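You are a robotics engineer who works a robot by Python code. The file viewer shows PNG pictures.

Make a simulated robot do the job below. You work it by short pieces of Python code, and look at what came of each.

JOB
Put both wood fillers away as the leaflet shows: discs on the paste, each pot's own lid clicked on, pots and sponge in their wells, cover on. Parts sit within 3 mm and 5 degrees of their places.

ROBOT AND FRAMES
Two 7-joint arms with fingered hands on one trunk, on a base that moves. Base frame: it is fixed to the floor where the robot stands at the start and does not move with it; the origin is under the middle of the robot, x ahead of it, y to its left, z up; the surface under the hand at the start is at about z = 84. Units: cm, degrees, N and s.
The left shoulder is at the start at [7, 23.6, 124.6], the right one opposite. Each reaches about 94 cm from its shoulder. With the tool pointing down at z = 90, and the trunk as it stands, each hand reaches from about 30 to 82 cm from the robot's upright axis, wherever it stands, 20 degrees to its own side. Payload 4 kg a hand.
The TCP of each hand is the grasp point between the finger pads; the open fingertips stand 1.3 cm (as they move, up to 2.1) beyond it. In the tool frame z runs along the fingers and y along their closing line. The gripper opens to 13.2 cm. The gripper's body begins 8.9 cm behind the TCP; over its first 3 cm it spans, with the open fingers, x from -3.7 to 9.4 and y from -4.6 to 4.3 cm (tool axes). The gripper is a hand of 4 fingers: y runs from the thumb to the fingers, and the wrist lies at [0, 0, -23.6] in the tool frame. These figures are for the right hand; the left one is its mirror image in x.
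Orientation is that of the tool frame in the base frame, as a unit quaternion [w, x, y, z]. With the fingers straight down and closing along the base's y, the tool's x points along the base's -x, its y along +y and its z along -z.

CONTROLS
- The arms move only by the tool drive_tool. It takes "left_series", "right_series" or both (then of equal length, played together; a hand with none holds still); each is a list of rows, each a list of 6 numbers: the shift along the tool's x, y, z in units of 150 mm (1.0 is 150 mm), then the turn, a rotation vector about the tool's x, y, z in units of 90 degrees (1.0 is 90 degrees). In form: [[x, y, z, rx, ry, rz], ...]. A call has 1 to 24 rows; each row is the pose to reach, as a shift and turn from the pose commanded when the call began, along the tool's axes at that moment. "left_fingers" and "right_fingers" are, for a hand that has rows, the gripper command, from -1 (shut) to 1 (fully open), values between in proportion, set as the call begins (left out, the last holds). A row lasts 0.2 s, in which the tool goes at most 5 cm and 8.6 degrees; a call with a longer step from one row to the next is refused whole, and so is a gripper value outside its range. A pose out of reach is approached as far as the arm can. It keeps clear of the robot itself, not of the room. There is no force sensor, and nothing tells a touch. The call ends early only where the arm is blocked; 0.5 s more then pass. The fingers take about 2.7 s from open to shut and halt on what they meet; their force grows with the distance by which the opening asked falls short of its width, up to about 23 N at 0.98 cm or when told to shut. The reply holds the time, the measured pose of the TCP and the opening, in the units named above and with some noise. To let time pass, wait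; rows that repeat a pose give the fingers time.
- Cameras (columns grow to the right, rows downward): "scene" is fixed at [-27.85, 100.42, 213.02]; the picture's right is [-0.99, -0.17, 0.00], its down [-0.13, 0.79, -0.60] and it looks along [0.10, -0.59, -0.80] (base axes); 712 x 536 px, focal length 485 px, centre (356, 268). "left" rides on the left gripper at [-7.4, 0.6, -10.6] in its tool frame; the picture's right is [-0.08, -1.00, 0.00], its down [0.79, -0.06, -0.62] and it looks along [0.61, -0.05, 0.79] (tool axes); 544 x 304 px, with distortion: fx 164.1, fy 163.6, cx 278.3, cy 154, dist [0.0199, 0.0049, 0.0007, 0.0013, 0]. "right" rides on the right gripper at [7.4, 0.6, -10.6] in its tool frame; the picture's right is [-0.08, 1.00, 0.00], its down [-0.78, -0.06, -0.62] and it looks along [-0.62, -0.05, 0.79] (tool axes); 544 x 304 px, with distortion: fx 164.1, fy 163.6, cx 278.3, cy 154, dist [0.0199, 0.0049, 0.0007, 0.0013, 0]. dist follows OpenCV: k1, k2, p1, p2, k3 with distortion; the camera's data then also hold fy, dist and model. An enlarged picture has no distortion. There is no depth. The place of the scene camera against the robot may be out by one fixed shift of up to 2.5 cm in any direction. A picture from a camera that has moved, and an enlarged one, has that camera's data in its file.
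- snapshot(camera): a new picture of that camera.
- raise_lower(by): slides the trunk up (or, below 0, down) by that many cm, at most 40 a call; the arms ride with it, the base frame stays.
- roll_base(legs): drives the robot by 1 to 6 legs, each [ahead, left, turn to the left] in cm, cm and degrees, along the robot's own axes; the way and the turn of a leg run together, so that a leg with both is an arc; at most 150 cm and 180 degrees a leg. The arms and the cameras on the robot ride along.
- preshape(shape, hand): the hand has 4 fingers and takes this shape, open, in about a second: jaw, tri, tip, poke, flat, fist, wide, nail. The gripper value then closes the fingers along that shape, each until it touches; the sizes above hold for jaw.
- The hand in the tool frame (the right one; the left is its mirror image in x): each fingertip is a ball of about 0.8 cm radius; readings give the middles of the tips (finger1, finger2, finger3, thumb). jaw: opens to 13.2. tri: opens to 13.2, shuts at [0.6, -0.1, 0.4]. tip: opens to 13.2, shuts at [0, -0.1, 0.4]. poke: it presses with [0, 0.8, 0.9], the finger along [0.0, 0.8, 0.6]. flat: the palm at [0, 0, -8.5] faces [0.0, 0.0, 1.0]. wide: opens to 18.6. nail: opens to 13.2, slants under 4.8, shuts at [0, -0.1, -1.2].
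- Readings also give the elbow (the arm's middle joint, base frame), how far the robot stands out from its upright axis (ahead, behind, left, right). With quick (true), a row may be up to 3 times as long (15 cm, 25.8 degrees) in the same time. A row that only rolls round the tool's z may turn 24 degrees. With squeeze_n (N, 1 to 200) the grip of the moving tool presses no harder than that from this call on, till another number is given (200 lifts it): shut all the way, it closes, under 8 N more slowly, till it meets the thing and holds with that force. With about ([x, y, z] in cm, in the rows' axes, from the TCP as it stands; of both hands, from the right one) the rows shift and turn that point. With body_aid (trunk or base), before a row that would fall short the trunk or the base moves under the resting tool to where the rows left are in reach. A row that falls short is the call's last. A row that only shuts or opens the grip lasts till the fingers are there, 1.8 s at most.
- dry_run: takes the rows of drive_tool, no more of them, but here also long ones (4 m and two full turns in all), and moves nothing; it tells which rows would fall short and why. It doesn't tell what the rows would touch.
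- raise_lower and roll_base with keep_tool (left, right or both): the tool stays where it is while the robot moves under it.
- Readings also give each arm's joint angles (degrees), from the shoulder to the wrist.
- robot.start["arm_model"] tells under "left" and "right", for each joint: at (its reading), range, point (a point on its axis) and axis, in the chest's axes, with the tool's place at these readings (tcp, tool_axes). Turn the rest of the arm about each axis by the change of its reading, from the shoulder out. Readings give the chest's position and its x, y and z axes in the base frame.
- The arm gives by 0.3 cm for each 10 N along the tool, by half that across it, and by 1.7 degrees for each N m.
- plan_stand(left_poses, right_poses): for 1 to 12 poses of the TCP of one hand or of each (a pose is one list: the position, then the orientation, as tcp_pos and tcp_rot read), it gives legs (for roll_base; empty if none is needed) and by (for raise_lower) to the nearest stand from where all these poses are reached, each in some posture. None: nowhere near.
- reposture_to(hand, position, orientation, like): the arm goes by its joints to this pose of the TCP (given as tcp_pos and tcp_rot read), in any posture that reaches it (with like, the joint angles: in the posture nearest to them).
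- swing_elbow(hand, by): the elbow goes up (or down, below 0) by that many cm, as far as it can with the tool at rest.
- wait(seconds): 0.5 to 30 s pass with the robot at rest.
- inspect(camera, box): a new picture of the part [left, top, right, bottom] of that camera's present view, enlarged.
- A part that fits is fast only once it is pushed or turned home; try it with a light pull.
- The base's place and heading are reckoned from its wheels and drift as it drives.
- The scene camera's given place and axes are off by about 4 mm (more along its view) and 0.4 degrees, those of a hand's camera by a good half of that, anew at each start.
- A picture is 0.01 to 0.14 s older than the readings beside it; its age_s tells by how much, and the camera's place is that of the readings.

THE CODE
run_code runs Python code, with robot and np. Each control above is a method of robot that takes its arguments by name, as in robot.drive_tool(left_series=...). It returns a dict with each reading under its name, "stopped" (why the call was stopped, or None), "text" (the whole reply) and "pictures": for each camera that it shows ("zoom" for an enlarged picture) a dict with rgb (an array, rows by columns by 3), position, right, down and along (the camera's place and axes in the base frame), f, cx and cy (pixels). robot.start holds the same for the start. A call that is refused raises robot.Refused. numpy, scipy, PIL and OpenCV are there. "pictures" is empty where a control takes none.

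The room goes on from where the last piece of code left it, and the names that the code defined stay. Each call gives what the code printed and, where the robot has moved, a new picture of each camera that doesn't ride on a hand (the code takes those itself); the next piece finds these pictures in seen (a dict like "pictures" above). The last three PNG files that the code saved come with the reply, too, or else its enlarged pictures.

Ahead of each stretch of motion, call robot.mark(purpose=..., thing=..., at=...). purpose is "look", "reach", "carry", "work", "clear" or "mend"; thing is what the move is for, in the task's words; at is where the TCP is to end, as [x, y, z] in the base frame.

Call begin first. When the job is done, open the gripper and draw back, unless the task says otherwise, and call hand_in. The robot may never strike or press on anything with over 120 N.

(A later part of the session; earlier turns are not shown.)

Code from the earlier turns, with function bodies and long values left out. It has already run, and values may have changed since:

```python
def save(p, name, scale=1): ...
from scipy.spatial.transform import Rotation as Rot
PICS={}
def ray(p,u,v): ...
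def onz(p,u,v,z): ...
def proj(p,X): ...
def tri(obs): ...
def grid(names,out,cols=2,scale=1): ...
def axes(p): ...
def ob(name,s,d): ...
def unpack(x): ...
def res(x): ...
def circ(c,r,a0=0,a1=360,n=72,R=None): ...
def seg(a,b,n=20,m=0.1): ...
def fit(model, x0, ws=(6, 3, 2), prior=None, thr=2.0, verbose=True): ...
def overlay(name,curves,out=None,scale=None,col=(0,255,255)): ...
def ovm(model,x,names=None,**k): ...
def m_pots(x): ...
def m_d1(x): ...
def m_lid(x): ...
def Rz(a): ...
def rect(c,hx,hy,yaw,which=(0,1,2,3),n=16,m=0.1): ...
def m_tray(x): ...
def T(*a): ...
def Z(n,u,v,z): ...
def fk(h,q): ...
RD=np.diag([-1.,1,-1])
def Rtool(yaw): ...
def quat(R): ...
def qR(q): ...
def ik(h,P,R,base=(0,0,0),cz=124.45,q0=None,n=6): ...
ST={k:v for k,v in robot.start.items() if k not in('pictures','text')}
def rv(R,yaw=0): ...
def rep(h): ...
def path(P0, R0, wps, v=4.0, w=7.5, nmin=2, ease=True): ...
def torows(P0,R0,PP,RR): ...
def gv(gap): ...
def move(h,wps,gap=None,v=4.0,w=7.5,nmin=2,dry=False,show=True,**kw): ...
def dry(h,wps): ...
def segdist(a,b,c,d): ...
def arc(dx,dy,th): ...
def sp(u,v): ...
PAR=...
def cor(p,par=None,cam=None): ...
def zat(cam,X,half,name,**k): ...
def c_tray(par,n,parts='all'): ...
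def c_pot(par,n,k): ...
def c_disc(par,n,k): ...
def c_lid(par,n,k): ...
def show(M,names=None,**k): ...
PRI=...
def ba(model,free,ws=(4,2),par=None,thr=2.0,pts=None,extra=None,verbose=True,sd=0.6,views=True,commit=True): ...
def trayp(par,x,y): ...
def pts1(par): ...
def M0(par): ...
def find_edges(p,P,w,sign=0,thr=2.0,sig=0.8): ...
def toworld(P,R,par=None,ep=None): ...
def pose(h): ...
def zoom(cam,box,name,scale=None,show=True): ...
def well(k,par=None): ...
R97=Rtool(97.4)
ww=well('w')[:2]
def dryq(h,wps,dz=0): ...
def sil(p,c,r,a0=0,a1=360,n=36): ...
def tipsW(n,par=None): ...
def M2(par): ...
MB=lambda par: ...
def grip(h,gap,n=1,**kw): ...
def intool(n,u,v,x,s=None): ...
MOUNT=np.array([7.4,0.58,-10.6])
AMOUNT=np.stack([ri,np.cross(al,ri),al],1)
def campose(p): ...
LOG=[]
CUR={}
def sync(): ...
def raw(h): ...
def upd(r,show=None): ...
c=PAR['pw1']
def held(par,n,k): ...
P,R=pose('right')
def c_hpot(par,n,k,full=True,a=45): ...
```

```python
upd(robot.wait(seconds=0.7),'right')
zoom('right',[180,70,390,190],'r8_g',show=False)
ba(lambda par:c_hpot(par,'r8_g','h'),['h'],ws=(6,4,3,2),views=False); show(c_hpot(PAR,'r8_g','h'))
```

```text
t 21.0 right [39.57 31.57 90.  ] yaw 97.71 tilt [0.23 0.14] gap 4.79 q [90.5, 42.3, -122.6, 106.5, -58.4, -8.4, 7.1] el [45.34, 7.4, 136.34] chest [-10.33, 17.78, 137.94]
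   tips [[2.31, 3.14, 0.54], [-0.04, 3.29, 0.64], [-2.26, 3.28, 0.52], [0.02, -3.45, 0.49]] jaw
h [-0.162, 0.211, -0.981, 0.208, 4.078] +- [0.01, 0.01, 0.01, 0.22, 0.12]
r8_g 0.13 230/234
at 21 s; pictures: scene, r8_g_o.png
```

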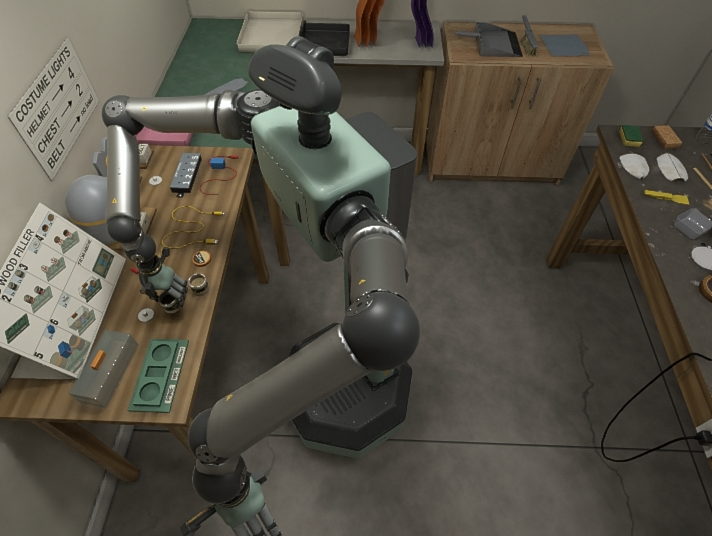

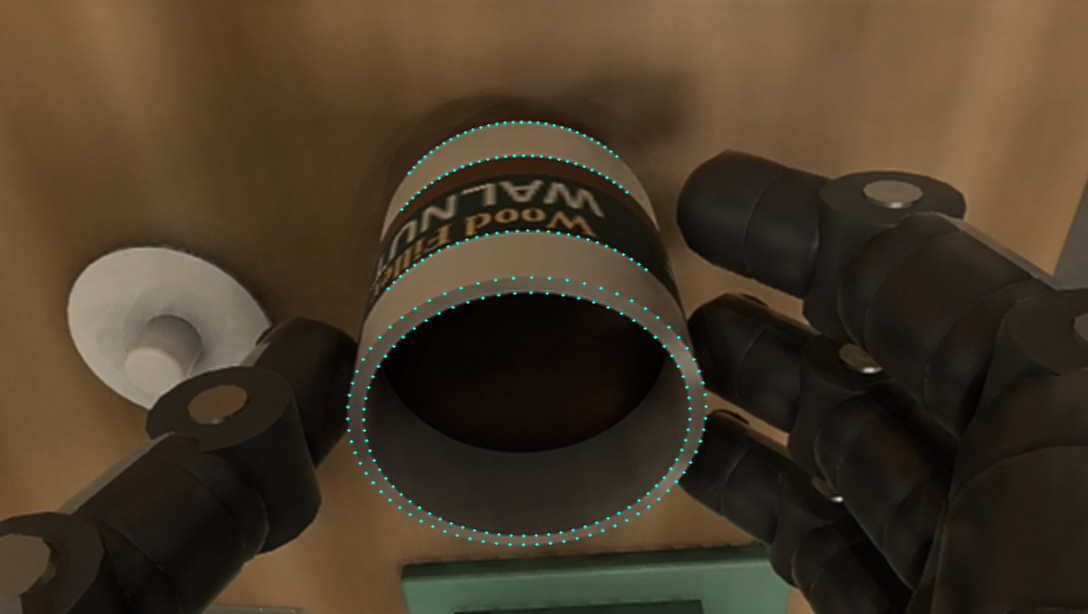

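```python
def fused():
    Pc,Rc=CUR['raw']; Pr=np.array(ST['right_tcp_pos']); Rr=qR(ST['right_tcp_rot'])
    return toworld((Pc+Pr)/2,Rot.from_matrix([Rc,Rc,Rr]).mean().as_matrix())
CMD=list(fused())
def go(wps,gap=None,v=4.0,w=7.5,nmin=2,dry=False,show=True,hold=0,**kw):
    P0,R0=CMD; PP,RR=path(P0,R0,wps,v,w,nmin); rows=torows(P0,R0,PP,RR); rows+=[rows[-1]]*hold
    if dry:
        print(len(rows),robot.dry_run(right_series=rows[:24])['text'].split('\n')[0]); return
    assert len(rows)<=24,len(rows)
    a={'right_series':rows}
    if gap is not None: a['right_fingers']=gv(gap)
    r=robot.drive_tool(**a,**kw); CMD[0],CMD[1]=PP[-1],RR[-1]; upd(r,'right' if show else None)
    P,R=fused(); print('   rows',len(rows),'cmd',CMD[0],'meas-cmd',P-CMD[0],np.degrees(Rot.from_matrix(R@CMD[1].T).as_rotvec()))
    return r
ww=well('w')
def botc(h): # bottom centre of the held pot in the tool frame
    return h[:3]+Rot.from_rotvec(np.radians([h[3],h[4],0])).apply([0,0,PAR['potb'][0]])
hb=botc(np.array([-0.22,0.21,-0.98,0.2,6])); print(hb)
tgt=np.array([ww[0],ww[1],86.6])-R97@hb
go([(CMD[0]+[-0.3,2,1.0],R97),(tgt+[0.3,-2,0.8],R97),(tgt,R97)],v=2.5)
zoom('right',[170,50,400,180],'r9',show=False)
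PAR['h']=np.array([-0.22,0.21,-0.98,0.2,6])
ba(lambda par:c_hpot(par,'r9','h'),['h'],ws=(6,4,3,2),views=False); show(c_hpot(PAR,'r9','h')+c_tray(PAR,'r9'))
zat('scene',[*ww[:2],87],30,'s9')
```

```text
[0.29 0.19 3.9 ]
t 23.0 right [36.8  47.19 90.38] yaw 97.36 tilt [-0.34 -0.33] gap 4.79 q [88.4, 17.5, -117.3, 82.9, -62.5, 1.3, 11.9] el [40.61, 21.68, 135.27] chest [-10.23, 17.9, 137.49]
   tips [[2.31, 3.14, 0.54], [-0.04, 3.29, 0.64], [-2.26, 3.28, 0.52], [0.02, -3.45, 0.49]] jaw
   rows 8 cmd [36.73 47.   90.5 ] meas-cmd [ 0.2   0.19 -0.1 ] [-0.35 -0.37 -0.06]
h [-0.119, 0.213, -0.926, 0.547, 2.379] +- [0.01, 0.01, 0.02, 0.25, 0.13]
r9 0.10 227/234
at 23 s; pictures: scene, r9_o.png, s9.png
```

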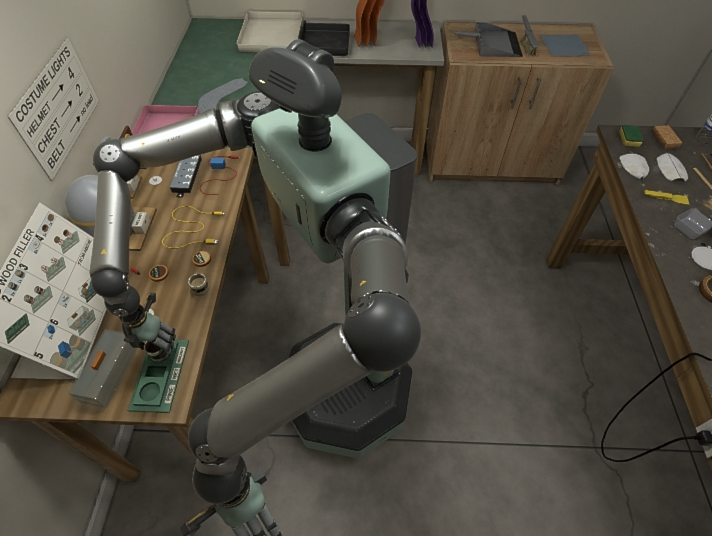

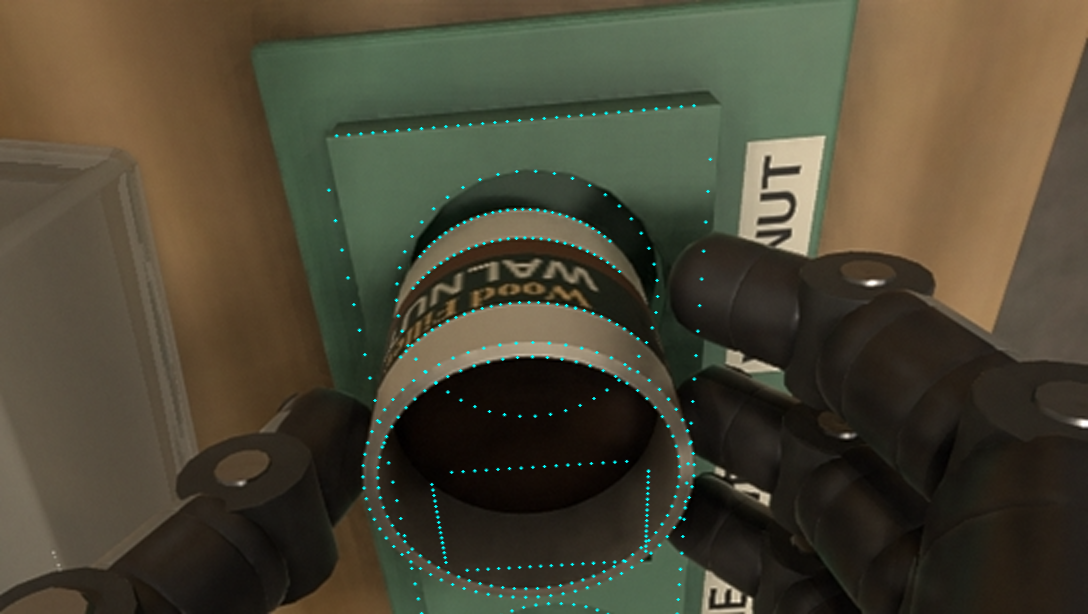

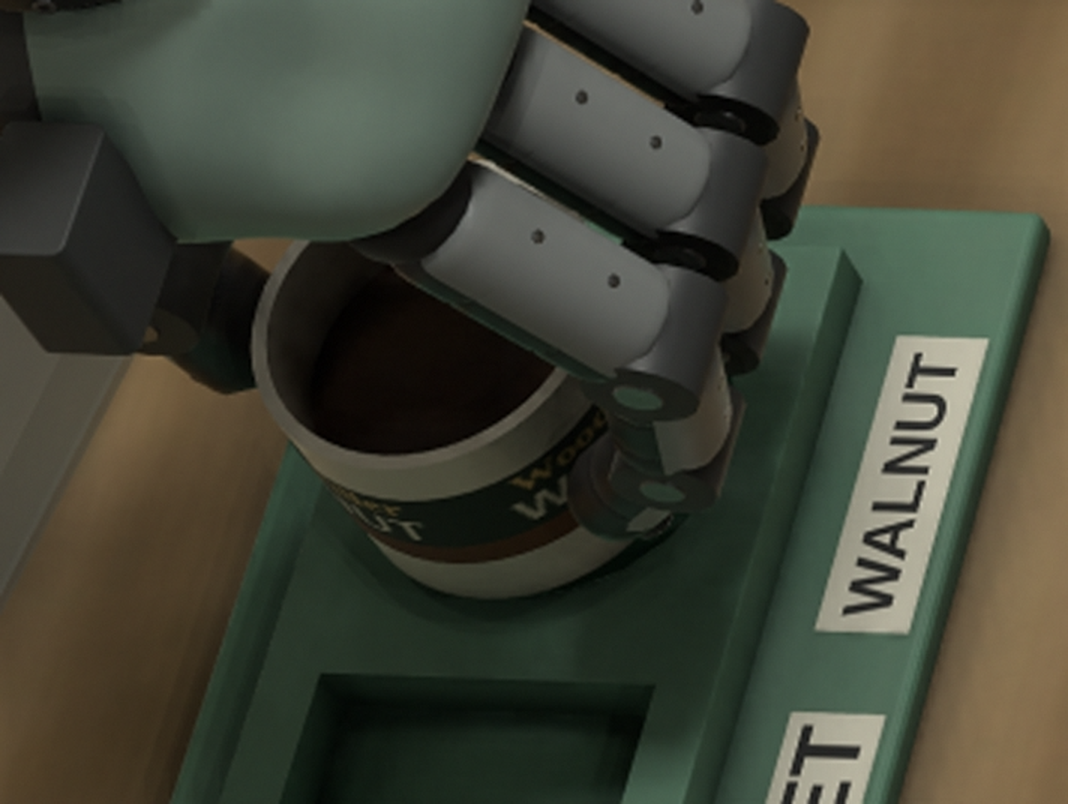

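```python
def loc(model,n,free,ws=(5,3,2),sp=0.15,sr=0.12,**k):
    key='v_'+PICS[n]['view']; PAR.setdefault(key,np.zeros(6)); PRI[key]=(np.zeros(6),[sp]*3+[sr]*3)
    pr=ba(model,[key]+list(free),ws=ws,views=False,verbose=2,**k)
    P,R=held(pr,n,None); print('   tool',P,'yaw %.2f'%np.degrees(np.arctan2(-R[0,1],R[1,1])),'vs cmd',P-CMD[0],np.degrees(Rot.from_matrix(R@CMD[1].T).as_rotvec()))
    return P,R
def M9(par,sc=True):
    M=c_hpot(par,'r9','h')+c_tray(par,'r9',[('ww',205,350),'b3',('b0',0,0.2),('b2',0.9,1)])
    if sc:
        c,R=held(par,'r9','h'); Rw=R@Rz(-97.4)
        M+=[('s9',circ(c,par['potdim'][i],-10,160,40,R=Rw),0) for i in(1,2)]+[('s9',circ(c-R[:,2]*par['potb'][0],par['potb'][1],75,130,20,R=Rw),0)]
    return M
for sc in(False,True):
    loc(lambda par:M9(par,sc),'r9',['h'])
    c,R=held(PAR,'r9','h'); b=c-R[:,2]*PAR['potb'][0]; print('bottom-well',b-well('w'),'rim-well',c-well('w'))
show(M9(PAR)+c_tray(PAR,'s9',['r3','r2','r0','b2']))
```

```text
v_right_23.0 [-0.14, 0.015, -0.026, 0.002, -0.025, -0.005] +- [0.03, 0.04, 0.04, 0.12, 0.11, 0.11]
h [-0.119, 0.213, -0.926, 0.547, 2.379] +- [0.01, 0.01, 0.02, 0.25, 0.13]
r9 0.12 351/372
   tool [36.95 47.19 90.41] yaw 97.35 vs cmd [ 0.22  0.19 -0.09] [-0.34 -0.36 -0.05]
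bottom-well [0.25 0.37 0.54] rim-well [0.14 0.6  5.45]
v_right_23.0 [-0.154, -0.007, -0.006, -0.05, 0.007, 0.029] +- [0.03, 0.03, 0.02, 0.1, 0.1, 0.09]
h [-0.122, 0.211, -0.918, 0.469, 2.219] +- [0.01, 0.01, 0.01, 0.21, 0.13]
r9 0.13 353/372 | s9 0.15 93/100
   tool [36.95 47.19 90.39] yaw 97.34 vs cmd [ 0.23  0.19 -0.11] [-0.29 -0.31 -0.06]
bottom-well [0.24 0.4  0.51] rim-well [0.15 0.61 5.42]
at 23 s; pictures: r9_o.png, s9_o.png
```

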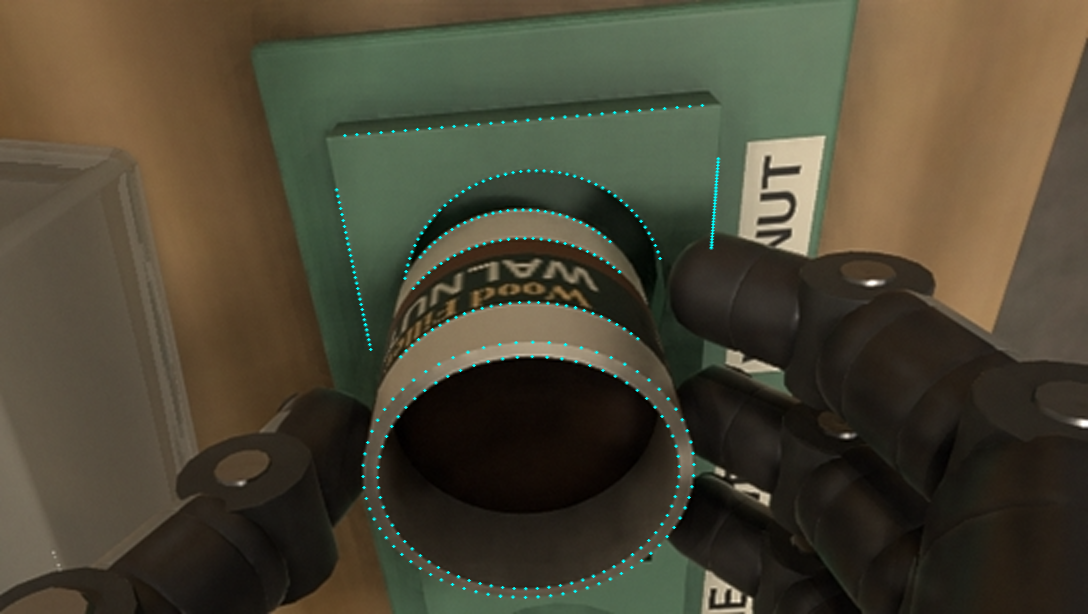

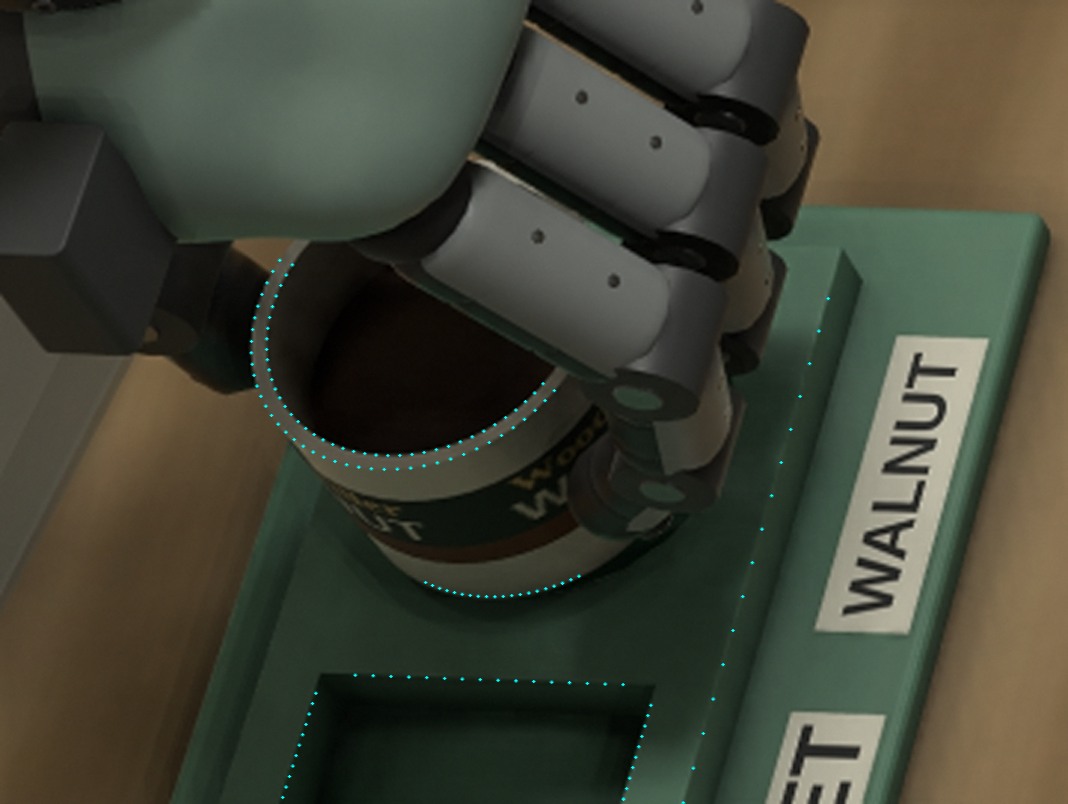

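```python
def nudge(d,v=1.0,nmin=2,**k): return go([(CMD[0]+np.array(d,float),CMD[1])],v=v,nmin=nmin,**k)
def potcheck(n,k,parts):
    zoom('right',[170,50,400,180],n,show=False)
    Mx=lambda par:c_hpot(par,n,'h')+c_tray(par,n,parts)
    loc(Mx,n,['h'],ws=(7,4,2))
    c,R=held(PAR,n,'h'); b=c-R[:,2]*PAR['potb'][0]; print('bottom-well',b-well(k),'rim-well',c-well(k)); show(Mx(PAR))
    return b-well(k),c-well(k)
PW=[('ww',215,340),'b3',('b0',0,0.2),('b2',0.9,1)]
nudge([-0.24,-0.36,-0.2])
e,_=potcheck('r10','w',PW)
```

```text
t 24.0 right [36.49 46.71 90.16] yaw 97.30 tilt [-0.34 -0.41] gap 4.79 q [88.2, 18.0, -117.2, 84.0, -62.4, 0.6, 12.4] el [41.06, 21.59, 134.96] chest [-10.24, 17.92, 137.49]
   tips [[2.31, 3.14, 0.54], [-0.04, 3.29, 0.64], [-2.26, 3.28, 0.52], [0.02, -3.45, 0.49]] jaw
   rows 2 cmd [36.49 46.64 90.3 ] meas-cmd [ 0.08  0.13 -0.09] [-0.3  -0.42 -0.11]
v_right_24.0 [-0.133, -0.102, -0.045, 0.025, -0.016, 0.009] +- [0.04, 0.04, 0.04, 0.12, 0.12, 0.12]
h [-0.147, 0.214, -0.919, 0.579, 3.595] +- [0.01, 0.01, 0.02, 0.24, 0.13]
r10 0.14 310/372
   tool [36.63 46.61 90.13] yaw 97.28 vs cmd [ 0.15 -0.04 -0.17] [-0.36 -0.42 -0.12]
bottom-well [-0.05 -0.28  0.26] rim-well [-0.18  0.05  5.16]
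at 24 s; pictures: scene, r10_o.png
```

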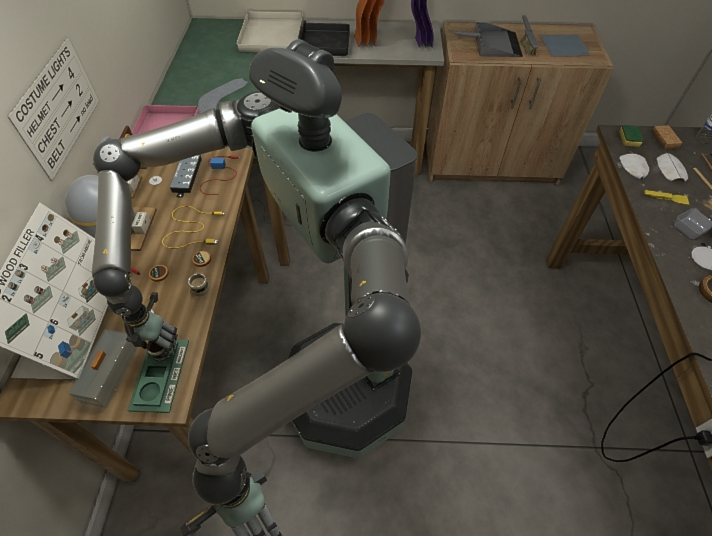

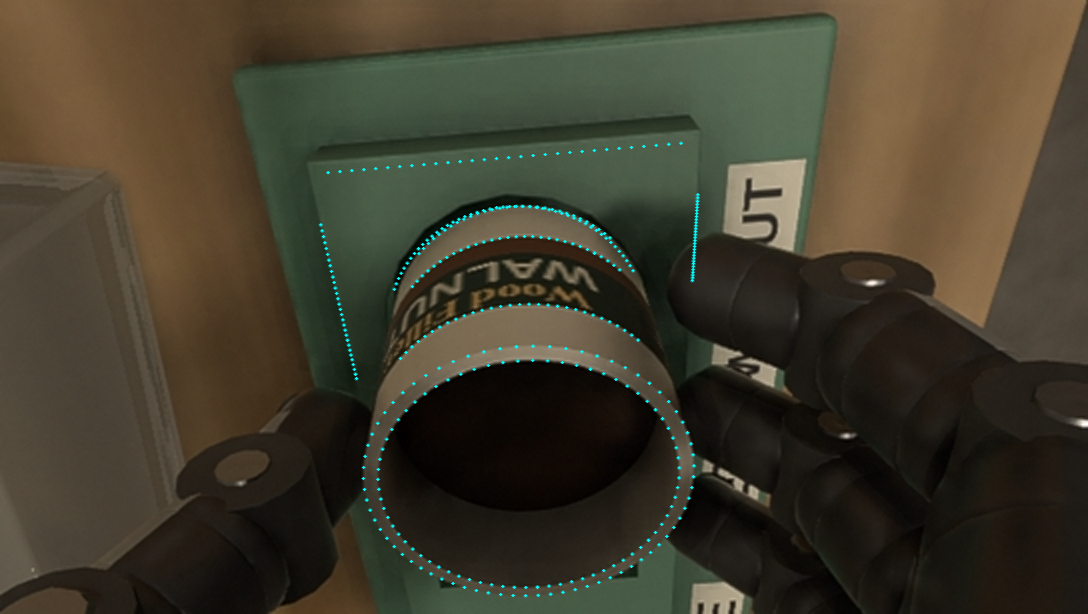

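```python
def potfit(n,k,parts,arcs):
    PAR['v_'+PICS[n]['view']]=np.zeros(6)
    ba(lambda par:c_hpot(par,n,'h'),['h'],ws=(6,4,2),views=False,verbose=False)
    loc(lambda par:c_tray(par,n,parts),n,[],ws=(4,3))
    Mx=lambda par:c_hpot(par,n,'h')+c_tray(par,n,parts+arcs)
    loc(Mx,n,['h'],ws=(2,1.5))
    c,R=held(PAR,n,'h'); b=c-R[:,2]*PAR['potb'][0]; print('bottom-well',b-well(k),'rim-well',c-well(k)); show(Mx(PAR))
    return b-well(k),c-well(k)
e,_=potfit('r10','w',['b3',('b0',0,0.2),('b2',0.9,1)],[('ww',225,330)])
```

```text
v_right_24.0 [-0.109, 0.06, 0.056, -0.01, -0.013, -0.015] +- [0.04, 0.04, 0.04, 0.12, 0.11, 0.11]
r10 0.10 77/90
   tool [36.6  46.8  90.16] yaw 97.30 vs cmd [ 0.11  0.16 -0.15] [-0.33 -0.43 -0.1 ]
v_right_24.0 [-0.115, 0.059, 0.061, -0.007, -0.011, 0.001] +- [0.03, 0.03, 0.04, 0.12, 0.11, 0.11]
h [-0.147, 0.214, -0.919, 0.578, 3.596] +- [0.01, 0.01, 0.02, 0.24, 0.13]
r10 0.13 351/372
   tool [36.6  46.8  90.15] yaw 97.29 vs cmd [ 0.12  0.16 -0.15] [-0.33 -0.42 -0.11]
bottom-well [-0.08 -0.09  0.28] rim-well [-0.21  0.24  5.18]
at 24 s; pictures: r10_o.png
```

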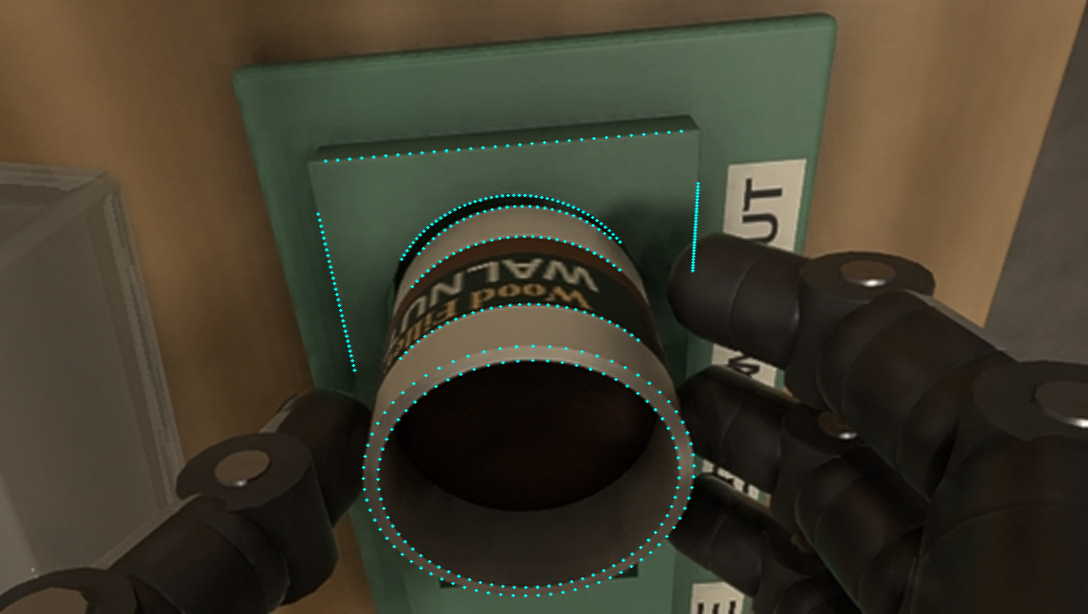

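```python
P=CMD[0].copy()
go([(P+[0.08,0.11,-0.2],None),(P+[0.09,0.1,-0.8],None),(P+[0.12,-0.08,-1.55],None)],v=0.4)
zoom('right',[170,50,400,180],'r11',show=False)
PAR['h'][4]=2
e,_=potfit('r11','w',['b3',('b0',0,0.2),('b2',0.9,1)],[])
```

```text
t 25.7 right [36.55 46.62 88.73] yaw 97.32 tilt [-0.28 -0.49] gap 4.79 q [86.7, 17.5, -117.8, 82.4, -61.3, 0.0, 11.6] el [40.74, 21.58, 133.99] chest [-10.25, 17.9, 137.49]
   tips [[2.31, 3.14, 0.54], [-0.04, 3.29, 0.64], [-2.26, 3.28, 0.52], [0.02, -3.45, 0.49]] jaw
   rows 6 cmd [36.61 46.56 88.75] meas-cmd [ 0.06  0.14 -0.01] [-0.26 -0.47 -0.09]
v_right_25.7 [-0.087, 0.094, 0.051, -0.013, -0.008, -0.012] +- [0.03, 0.04, 0.05, 0.12, 0.12, 0.11]
r11 0.09 63/90
   tool [36.64 46.74 88.75] yaw 97.32 vs cmd [ 0.03  0.17 -0.  ] [-0.27 -0.5  -0.08]
v_right_25.7 [-0.089, 0.092, 0.056, -0.014, -0.009, -0.012] +- [0.03, 0.03, 0.05, 0.12, 0.12, 0.11]
h [-0.042, 0.162, -0.998, -0.391, -0.217] +- [0.01, 0.01, 0.02, 0.3, 0.18]
r11 0.08 267/324
   tool [36.64 46.74 88.75] yaw 97.32 vs cmd [ 0.03  0.18 -0.01] [-0.27 -0.51 -0.08]
bottom-well [-0.1   0.07 -1.06] rim-well [-0.11  0.08  3.85]
at 26 s; pictures: scene, r11_o.png
```

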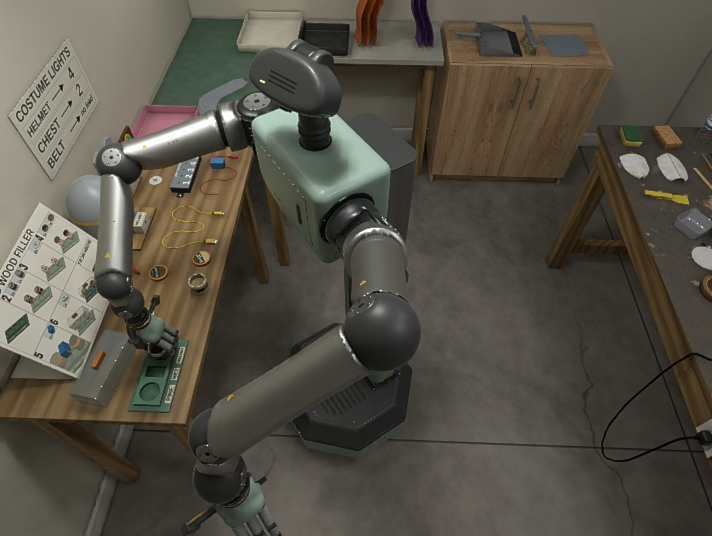

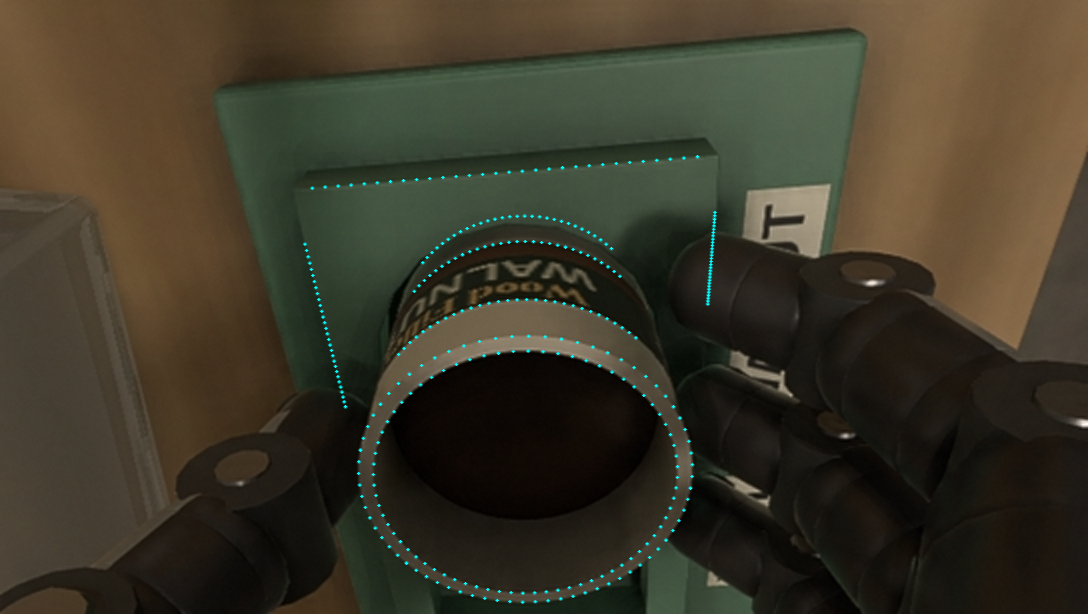

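```python
def gripc(gap,n=1,**kw):
    r=robot.drive_tool(right_series=[[0,0,0,0,0,0]]*n,right_fingers=gv(gap),**kw); upd(r,'right'); return r
PIN=np.array([0.13,0.2,0])
robot.mark(purpose='clear',thing='walnut pot',at=[float(CMD[0][0]),float(CMD[0][1]),93.0])
gripc(7.4)
c=np.array([*PAR['pp'],91.2])-R97@PIN
robot.mark(purpose='reach',thing='pine pot',at=[float(c[0]),float(c[1]),88.0])
go([(CMD[0]+[0,-0.2,3.5],R97),((35.3,35,93.3),R97),(c+[0,1.5,1.2],R97),(c,R97)],v=3.5)
zoom('right',[170,20,400,150],'r12',show=False)
loc(lambda par:c_pot(par,'r12','pp'),'r12',[],ws=(8,4,2)); show(c_pot(PAR,'r12','pp'))
zat('scene',[*well('s')[:2],87],45,'s12')
```

```text
t 27.2 right [36.52 46.62 88.71] yaw 97.32 tilt [-0.28 -0.48] gap 7.35 q [86.6, 17.5, -117.8, 82.5, -61.3, -0.1, 11.6] el [40.84, 21.37, 134.1] chest [-10.25, 17.9, 137.49]
   tips [[2.23, 4.36, 0.51], [-0.03, 4.5, 0.5], [-2.3, 4.42, 0.46], [0.01, -4.53, 0.43]] jaw
t 30.3 right [34.03 23.14 91.16] yaw 97.35 tilt [-0.33 -0.34] gap 7.37 q [90.9, 53.3, -124.2, 125.2, -61.6, -18.5, 12.8] el [45.05, 0.7, 136.23] chest [-10.33, 17.66, 137.71]
   tips [[2.29, 4.45, 0.56], [-0.03, 4.5, 0.5], [-2.32, 4.43, 0.55], [0.01, -4.53, 0.43]] jaw
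   rows 11 cmd [34.26 23.09 91.2 ] meas-cmd [-0.14  0.08 -0.01] [-0.29 -0.36 -0.07]
v_right_30.3 [-0.115, -0.004, -0.018, 0.001, -0.018, -0.002] +- [0.03, 0.03, 0.03, 0.12, 0.12, 0.12]
r12 0.06 118/144
   tool [34.15 23.13 91.17] yaw 97.34 vs cmd [-0.11  0.04 -0.03] [-0.33 -0.35 -0.06]
at 30 s; pictures: scene, r12_o.png, s12.png
```

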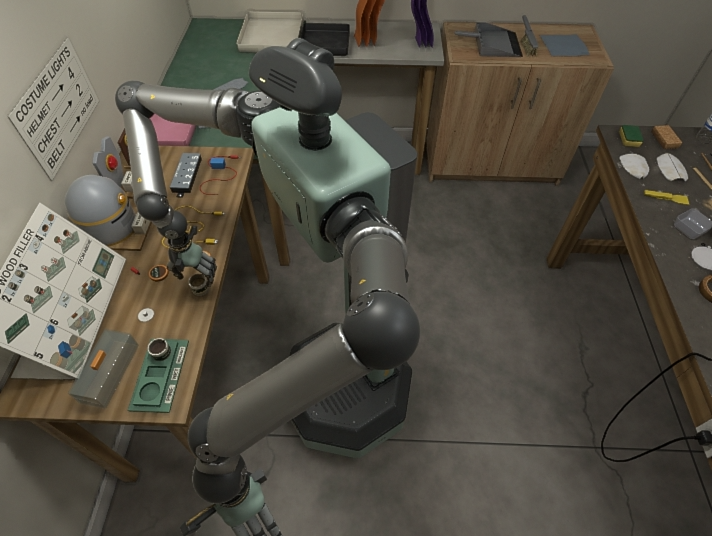

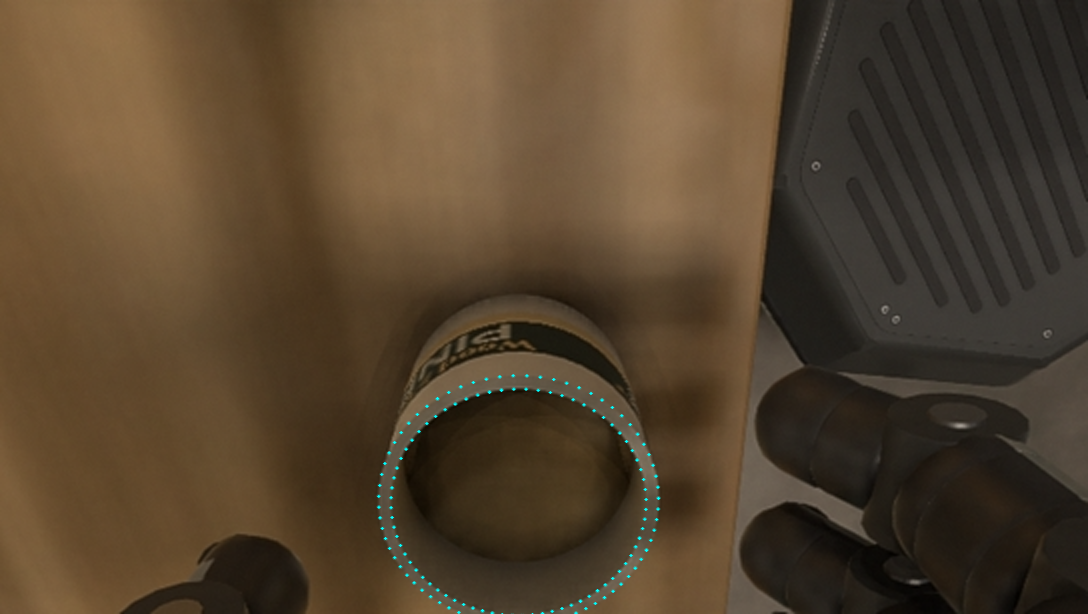

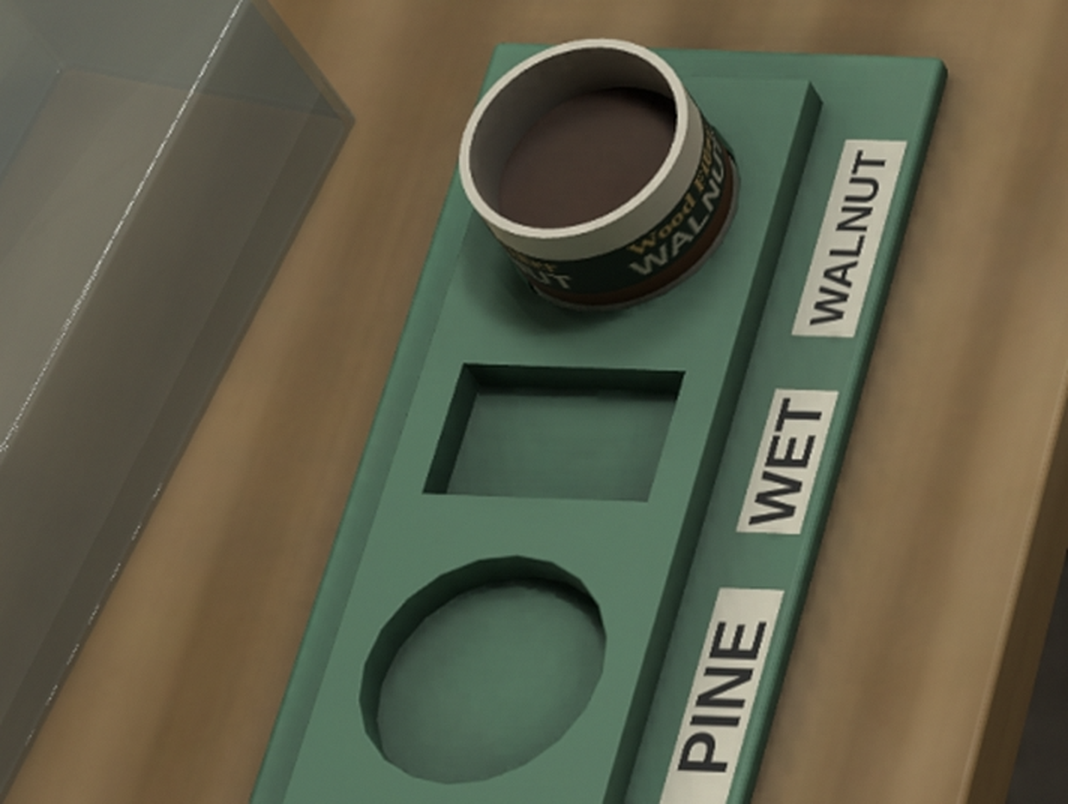

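```python
nudge([0.11,-0.03,-3.3],v=1.5)
zoom('right',[170,50,400,180],'r13',show=False)
PAR['h']=np.array([0.13,0.2,-1.0,0,0])
ba(lambda par:c_hpot(par,'r13','h',False),['h'],ws=(6,4,2),views=False)
if abs(PAR['h'][0]-0.13)<0.12 and abs(PAR['h'][1]-0.2)<0.25:
    gripc(4.7,squeeze_n=5)
    zoom('right',[170,50,400,180],'r14',show=False)
    ba(lambda par:c_hpot(par,'r14','h'),['h'],ws=(5,3,2),views=False); show(c_hpot(PAR,'r14','h'))
else: show(c_hpot(PAR,'r13','h'))
```

```text
t 31.5 right [34.31 23.13 88.  ] yaw 97.25 tilt [-0.28 -0.39] gap 7.37 q [86.4, 51.9, -124.9, 121.0, -57.7, -20.9, 9.6] el [45.27, 1.65, 134.54] chest [-10.33, 17.66, 137.71]
   tips [[2.29, 4.45, 0.56], [-0.03, 4.5, 0.5], [-2.32, 4.43, 0.55], [0.01, -4.53, 0.43]] jaw
   rows 4 cmd [34.37 23.06 87.9 ] meas-cmd [-0.1   0.08  0.12] [-0.26 -0.4  -0.14]
h [0.16, 0.172, -1.009, -0.26, -0.385] +- [0.02, 0.01, 0.03, 0.39, 0.4]
r13 0.07 138/144
t 33.2 right [34.32 23.15 88.01] yaw 97.24 tilt [-0.24 -0.39] gap 4.71 q [86.4, 51.9, -124.9, 121.0, -57.7, -20.9, 9.6] el [44.81, 1.0, 134.6] chest [-10.32, 17.67, 137.71]
   tips [[2.38, 3.07, 0.46], [-0.01, 3.32, 0.52], [-2.25, 2.99, 0.42], [0.02, -3.37, 0.26]] jaw
h [0.202, 0.261, -1.031, -0.181, -0.15] +- [0.01, 0.01, 0.02, 0.25, 0.13]
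r14 0.08 218/234
at 33 s; pictures: scene, r14_o.png
```

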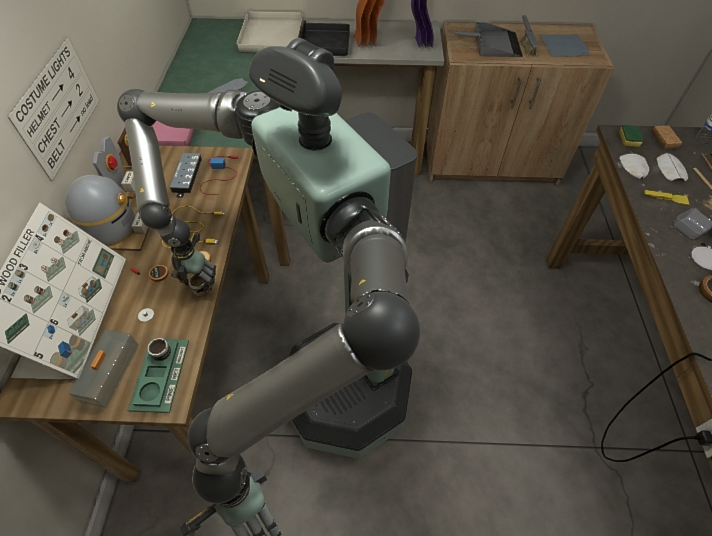

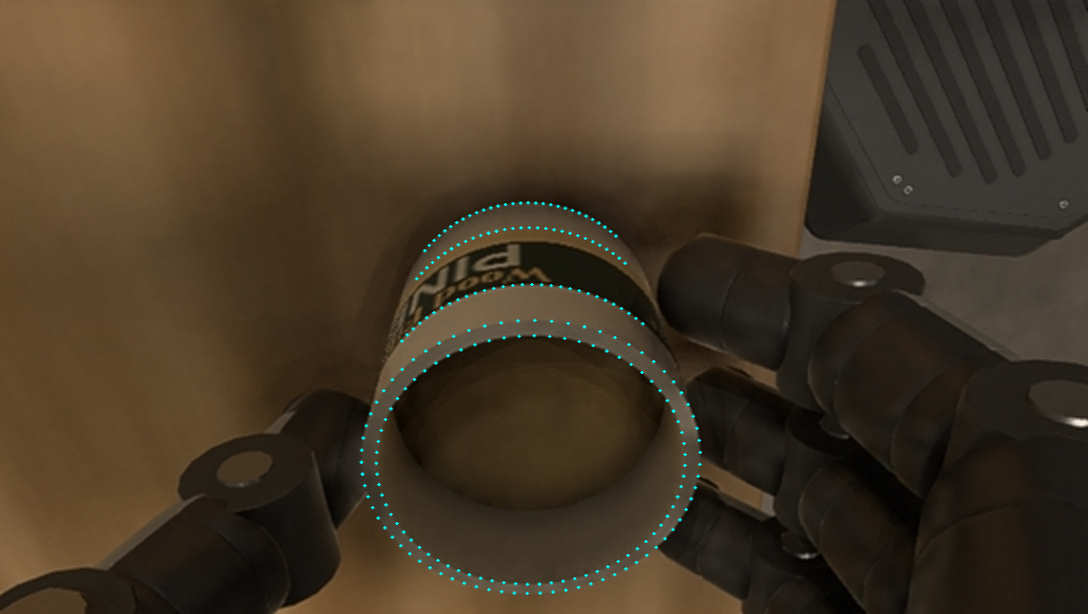

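```python
wp=well('p'); hb=botc(PAR['h']); print(hb)
tgt=np.array([wp[0],wp[1],86.85])-R97@hb
robot.mark(purpose='carry',thing='pine pot',at=[float(tgt[0]),float(tgt[1]),88.7])
P=CMD[0].copy()
go([(P+[0,0.5,2.0],R97),((34.6,31,94.6),R97),((35,41,95.6),R97),((35.1,52.5,95.4),R97),(tgt+[0,-0.6,2],R97),(tgt,R97)],v=3.0)
zoom('right',[170,50,400,180],'r15',show=False); zat('scene',[*wp[:2],88],32,'s15',show=False)
ba(lambda par:c_hpot(par,'r15','h'),['h'],ws=(8,6,4,2),views=False); show(c_hpot(PAR,'r15','h')+c_tray(PAR,'r15')+c_tray(PAR,'s15'))
```

```text
[0.19 0.28 3.88]
t 37.5 right [35.36 58.65 90.55] yaw 97.35 tilt [-0.06 -0.35] gap 4.74 q [84.9, -3.2, -117.1, 50.7, -65.5, 12.1, 3.7] el [32.6, 31.29, 132.93] chest [-10.32, 17.97, 137.22]
   tips [[2.35, 3.08, 0.55], [0.05, 3.31, 0.58], [-2.37, 3.1, 0.51], [0.0, -3.28, 0.41]] jaw
   rows 15 cmd [35.33 58.44 90.73] meas-cmd [ 0.11  0.18 -0.11] [-0.03 -0.34 -0.04]
h [0.251, 0.174, -0.878, -0.325, -1.274] +- [0.01, 0.01, 0.02, 0.26, 0.13]
r15 0.09 214/234
at 37 s; pictures: scene, r15_o.png, s15_o.png
```

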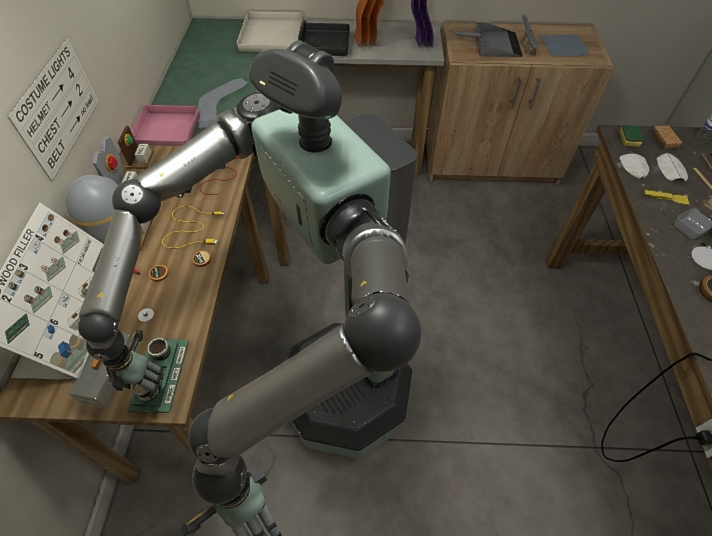

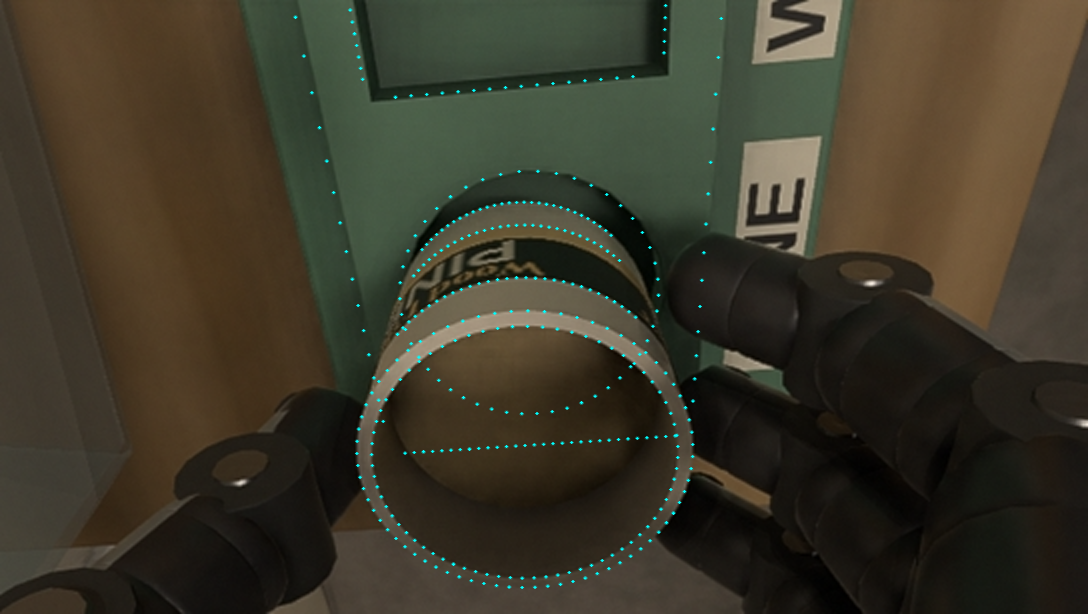

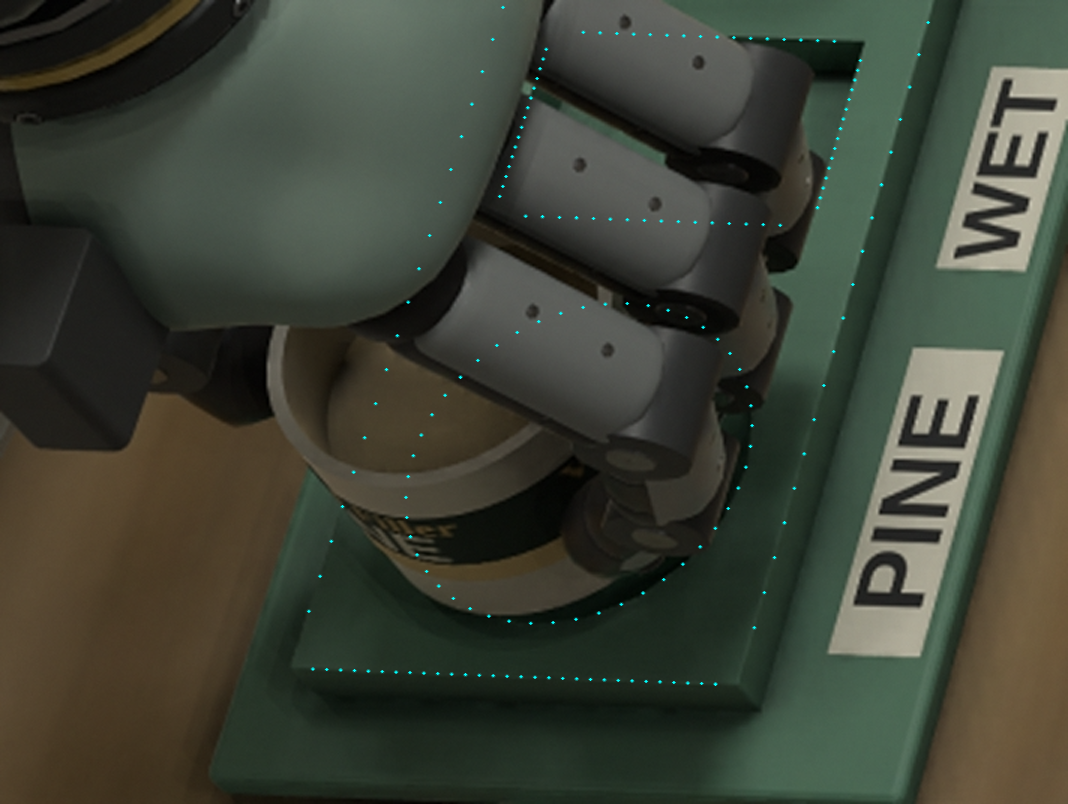

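```python
PPARTS=['r1',('b0',0.55,0.8),('b2',0.25,0.42)]
e,_=potfit('r15','p',PPARTS,[('wp',215,335)])
nudge([-e[0],-e[1]+0.02,0.3-e[2]])
zoom('right',[170,50,400,180],'r16',show=False)
e,rim=potfit('r16','p',PPARTS,[('wp',235,320)])
```

```text
v_right_37.5 [-0.087, 0.01, -0.087, 0.0, -0.022, 0.005] +- [0.03, 0.03, 0.03, 0.12, 0.12, 0.11]
r15 0.11 74/76
   tool [35.45 58.61 90.63] yaw 97.33 vs cmd [ 0.12  0.17 -0.1 ] [-0.06 -0.36 -0.07]
v_right_37.5 [-0.088, 0.021, -0.085, -0.006, -0.024, 0.017] +- [0.03, 0.03, 0.03, 0.12, 0.11, 0.11]
h [0.251, 0.174, -0.878, -0.335, -1.265] +- [0.01, 0.01, 0.02, 0.26, 0.13]
r15 0.12 336/358
   tool [35.45 58.62 90.63] yaw 97.32 vs cmd [ 0.12  0.18 -0.1 ] [-0.05 -0.35 -0.08]
bottom-well [0.21 0.24 0.71] rim-well [0.23 0.14 5.62]
t 38.3 right [35.12 58.39 90.25] yaw 97.37 tilt [-0.1  -0.26] gap 4.74 q [84.6, -2.9, -117.0, 51.5, -65.3, 11.5, 4.0] el [32.84, 31.11, 132.72] chest [-10.32, 17.97, 137.22]
   tips [[2.35, 3.08, 0.55], [0.05, 3.31, 0.58], [-2.37, 3.1, 0.51], [0.0, -3.28, 0.41]] jaw
   rows 2 cmd [35.12 58.22 90.32] meas-cmd [ 0.08  0.2  -0.07] [-0.06 -0.28 -0.03]
v_right_38.3 [-0.088, -0.005, 0.003, 0.0, -0.026, 0.009] +- [0.03, 0.03, 0.03, 0.12, 0.12, 0.11]
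r16 0.07 73/76
   tool [35.22 58.39 90.25] yaw 97.35 vs cmd [ 0.1   0.17 -0.07] [-0.1  -0.27 -0.06]
v_right_38.3 [-0.09, 0.004, 0.005, -0.006, -0.028, 0.029] +- [0.03, 0.03, 0.03, 0.12, 0.12, 0.11]
h [0.243, 0.175, -0.876, -0.341, -0.913] +- [0.01, 0.01, 0.02, 0.26, 0.14]
r16 0.11 329/358
   tool [35.22 58.4  90.25] yaw 97.33 vs cmd [ 0.1   0.18 -0.07] [-0.1  -0.26 -0.07]
bottom-well [-0.03 -0.01  0.33] rim-well [-0.01 -0.07  5.24]
at 38 s; pictures: scene, r15_o.png, r16_o.png
```

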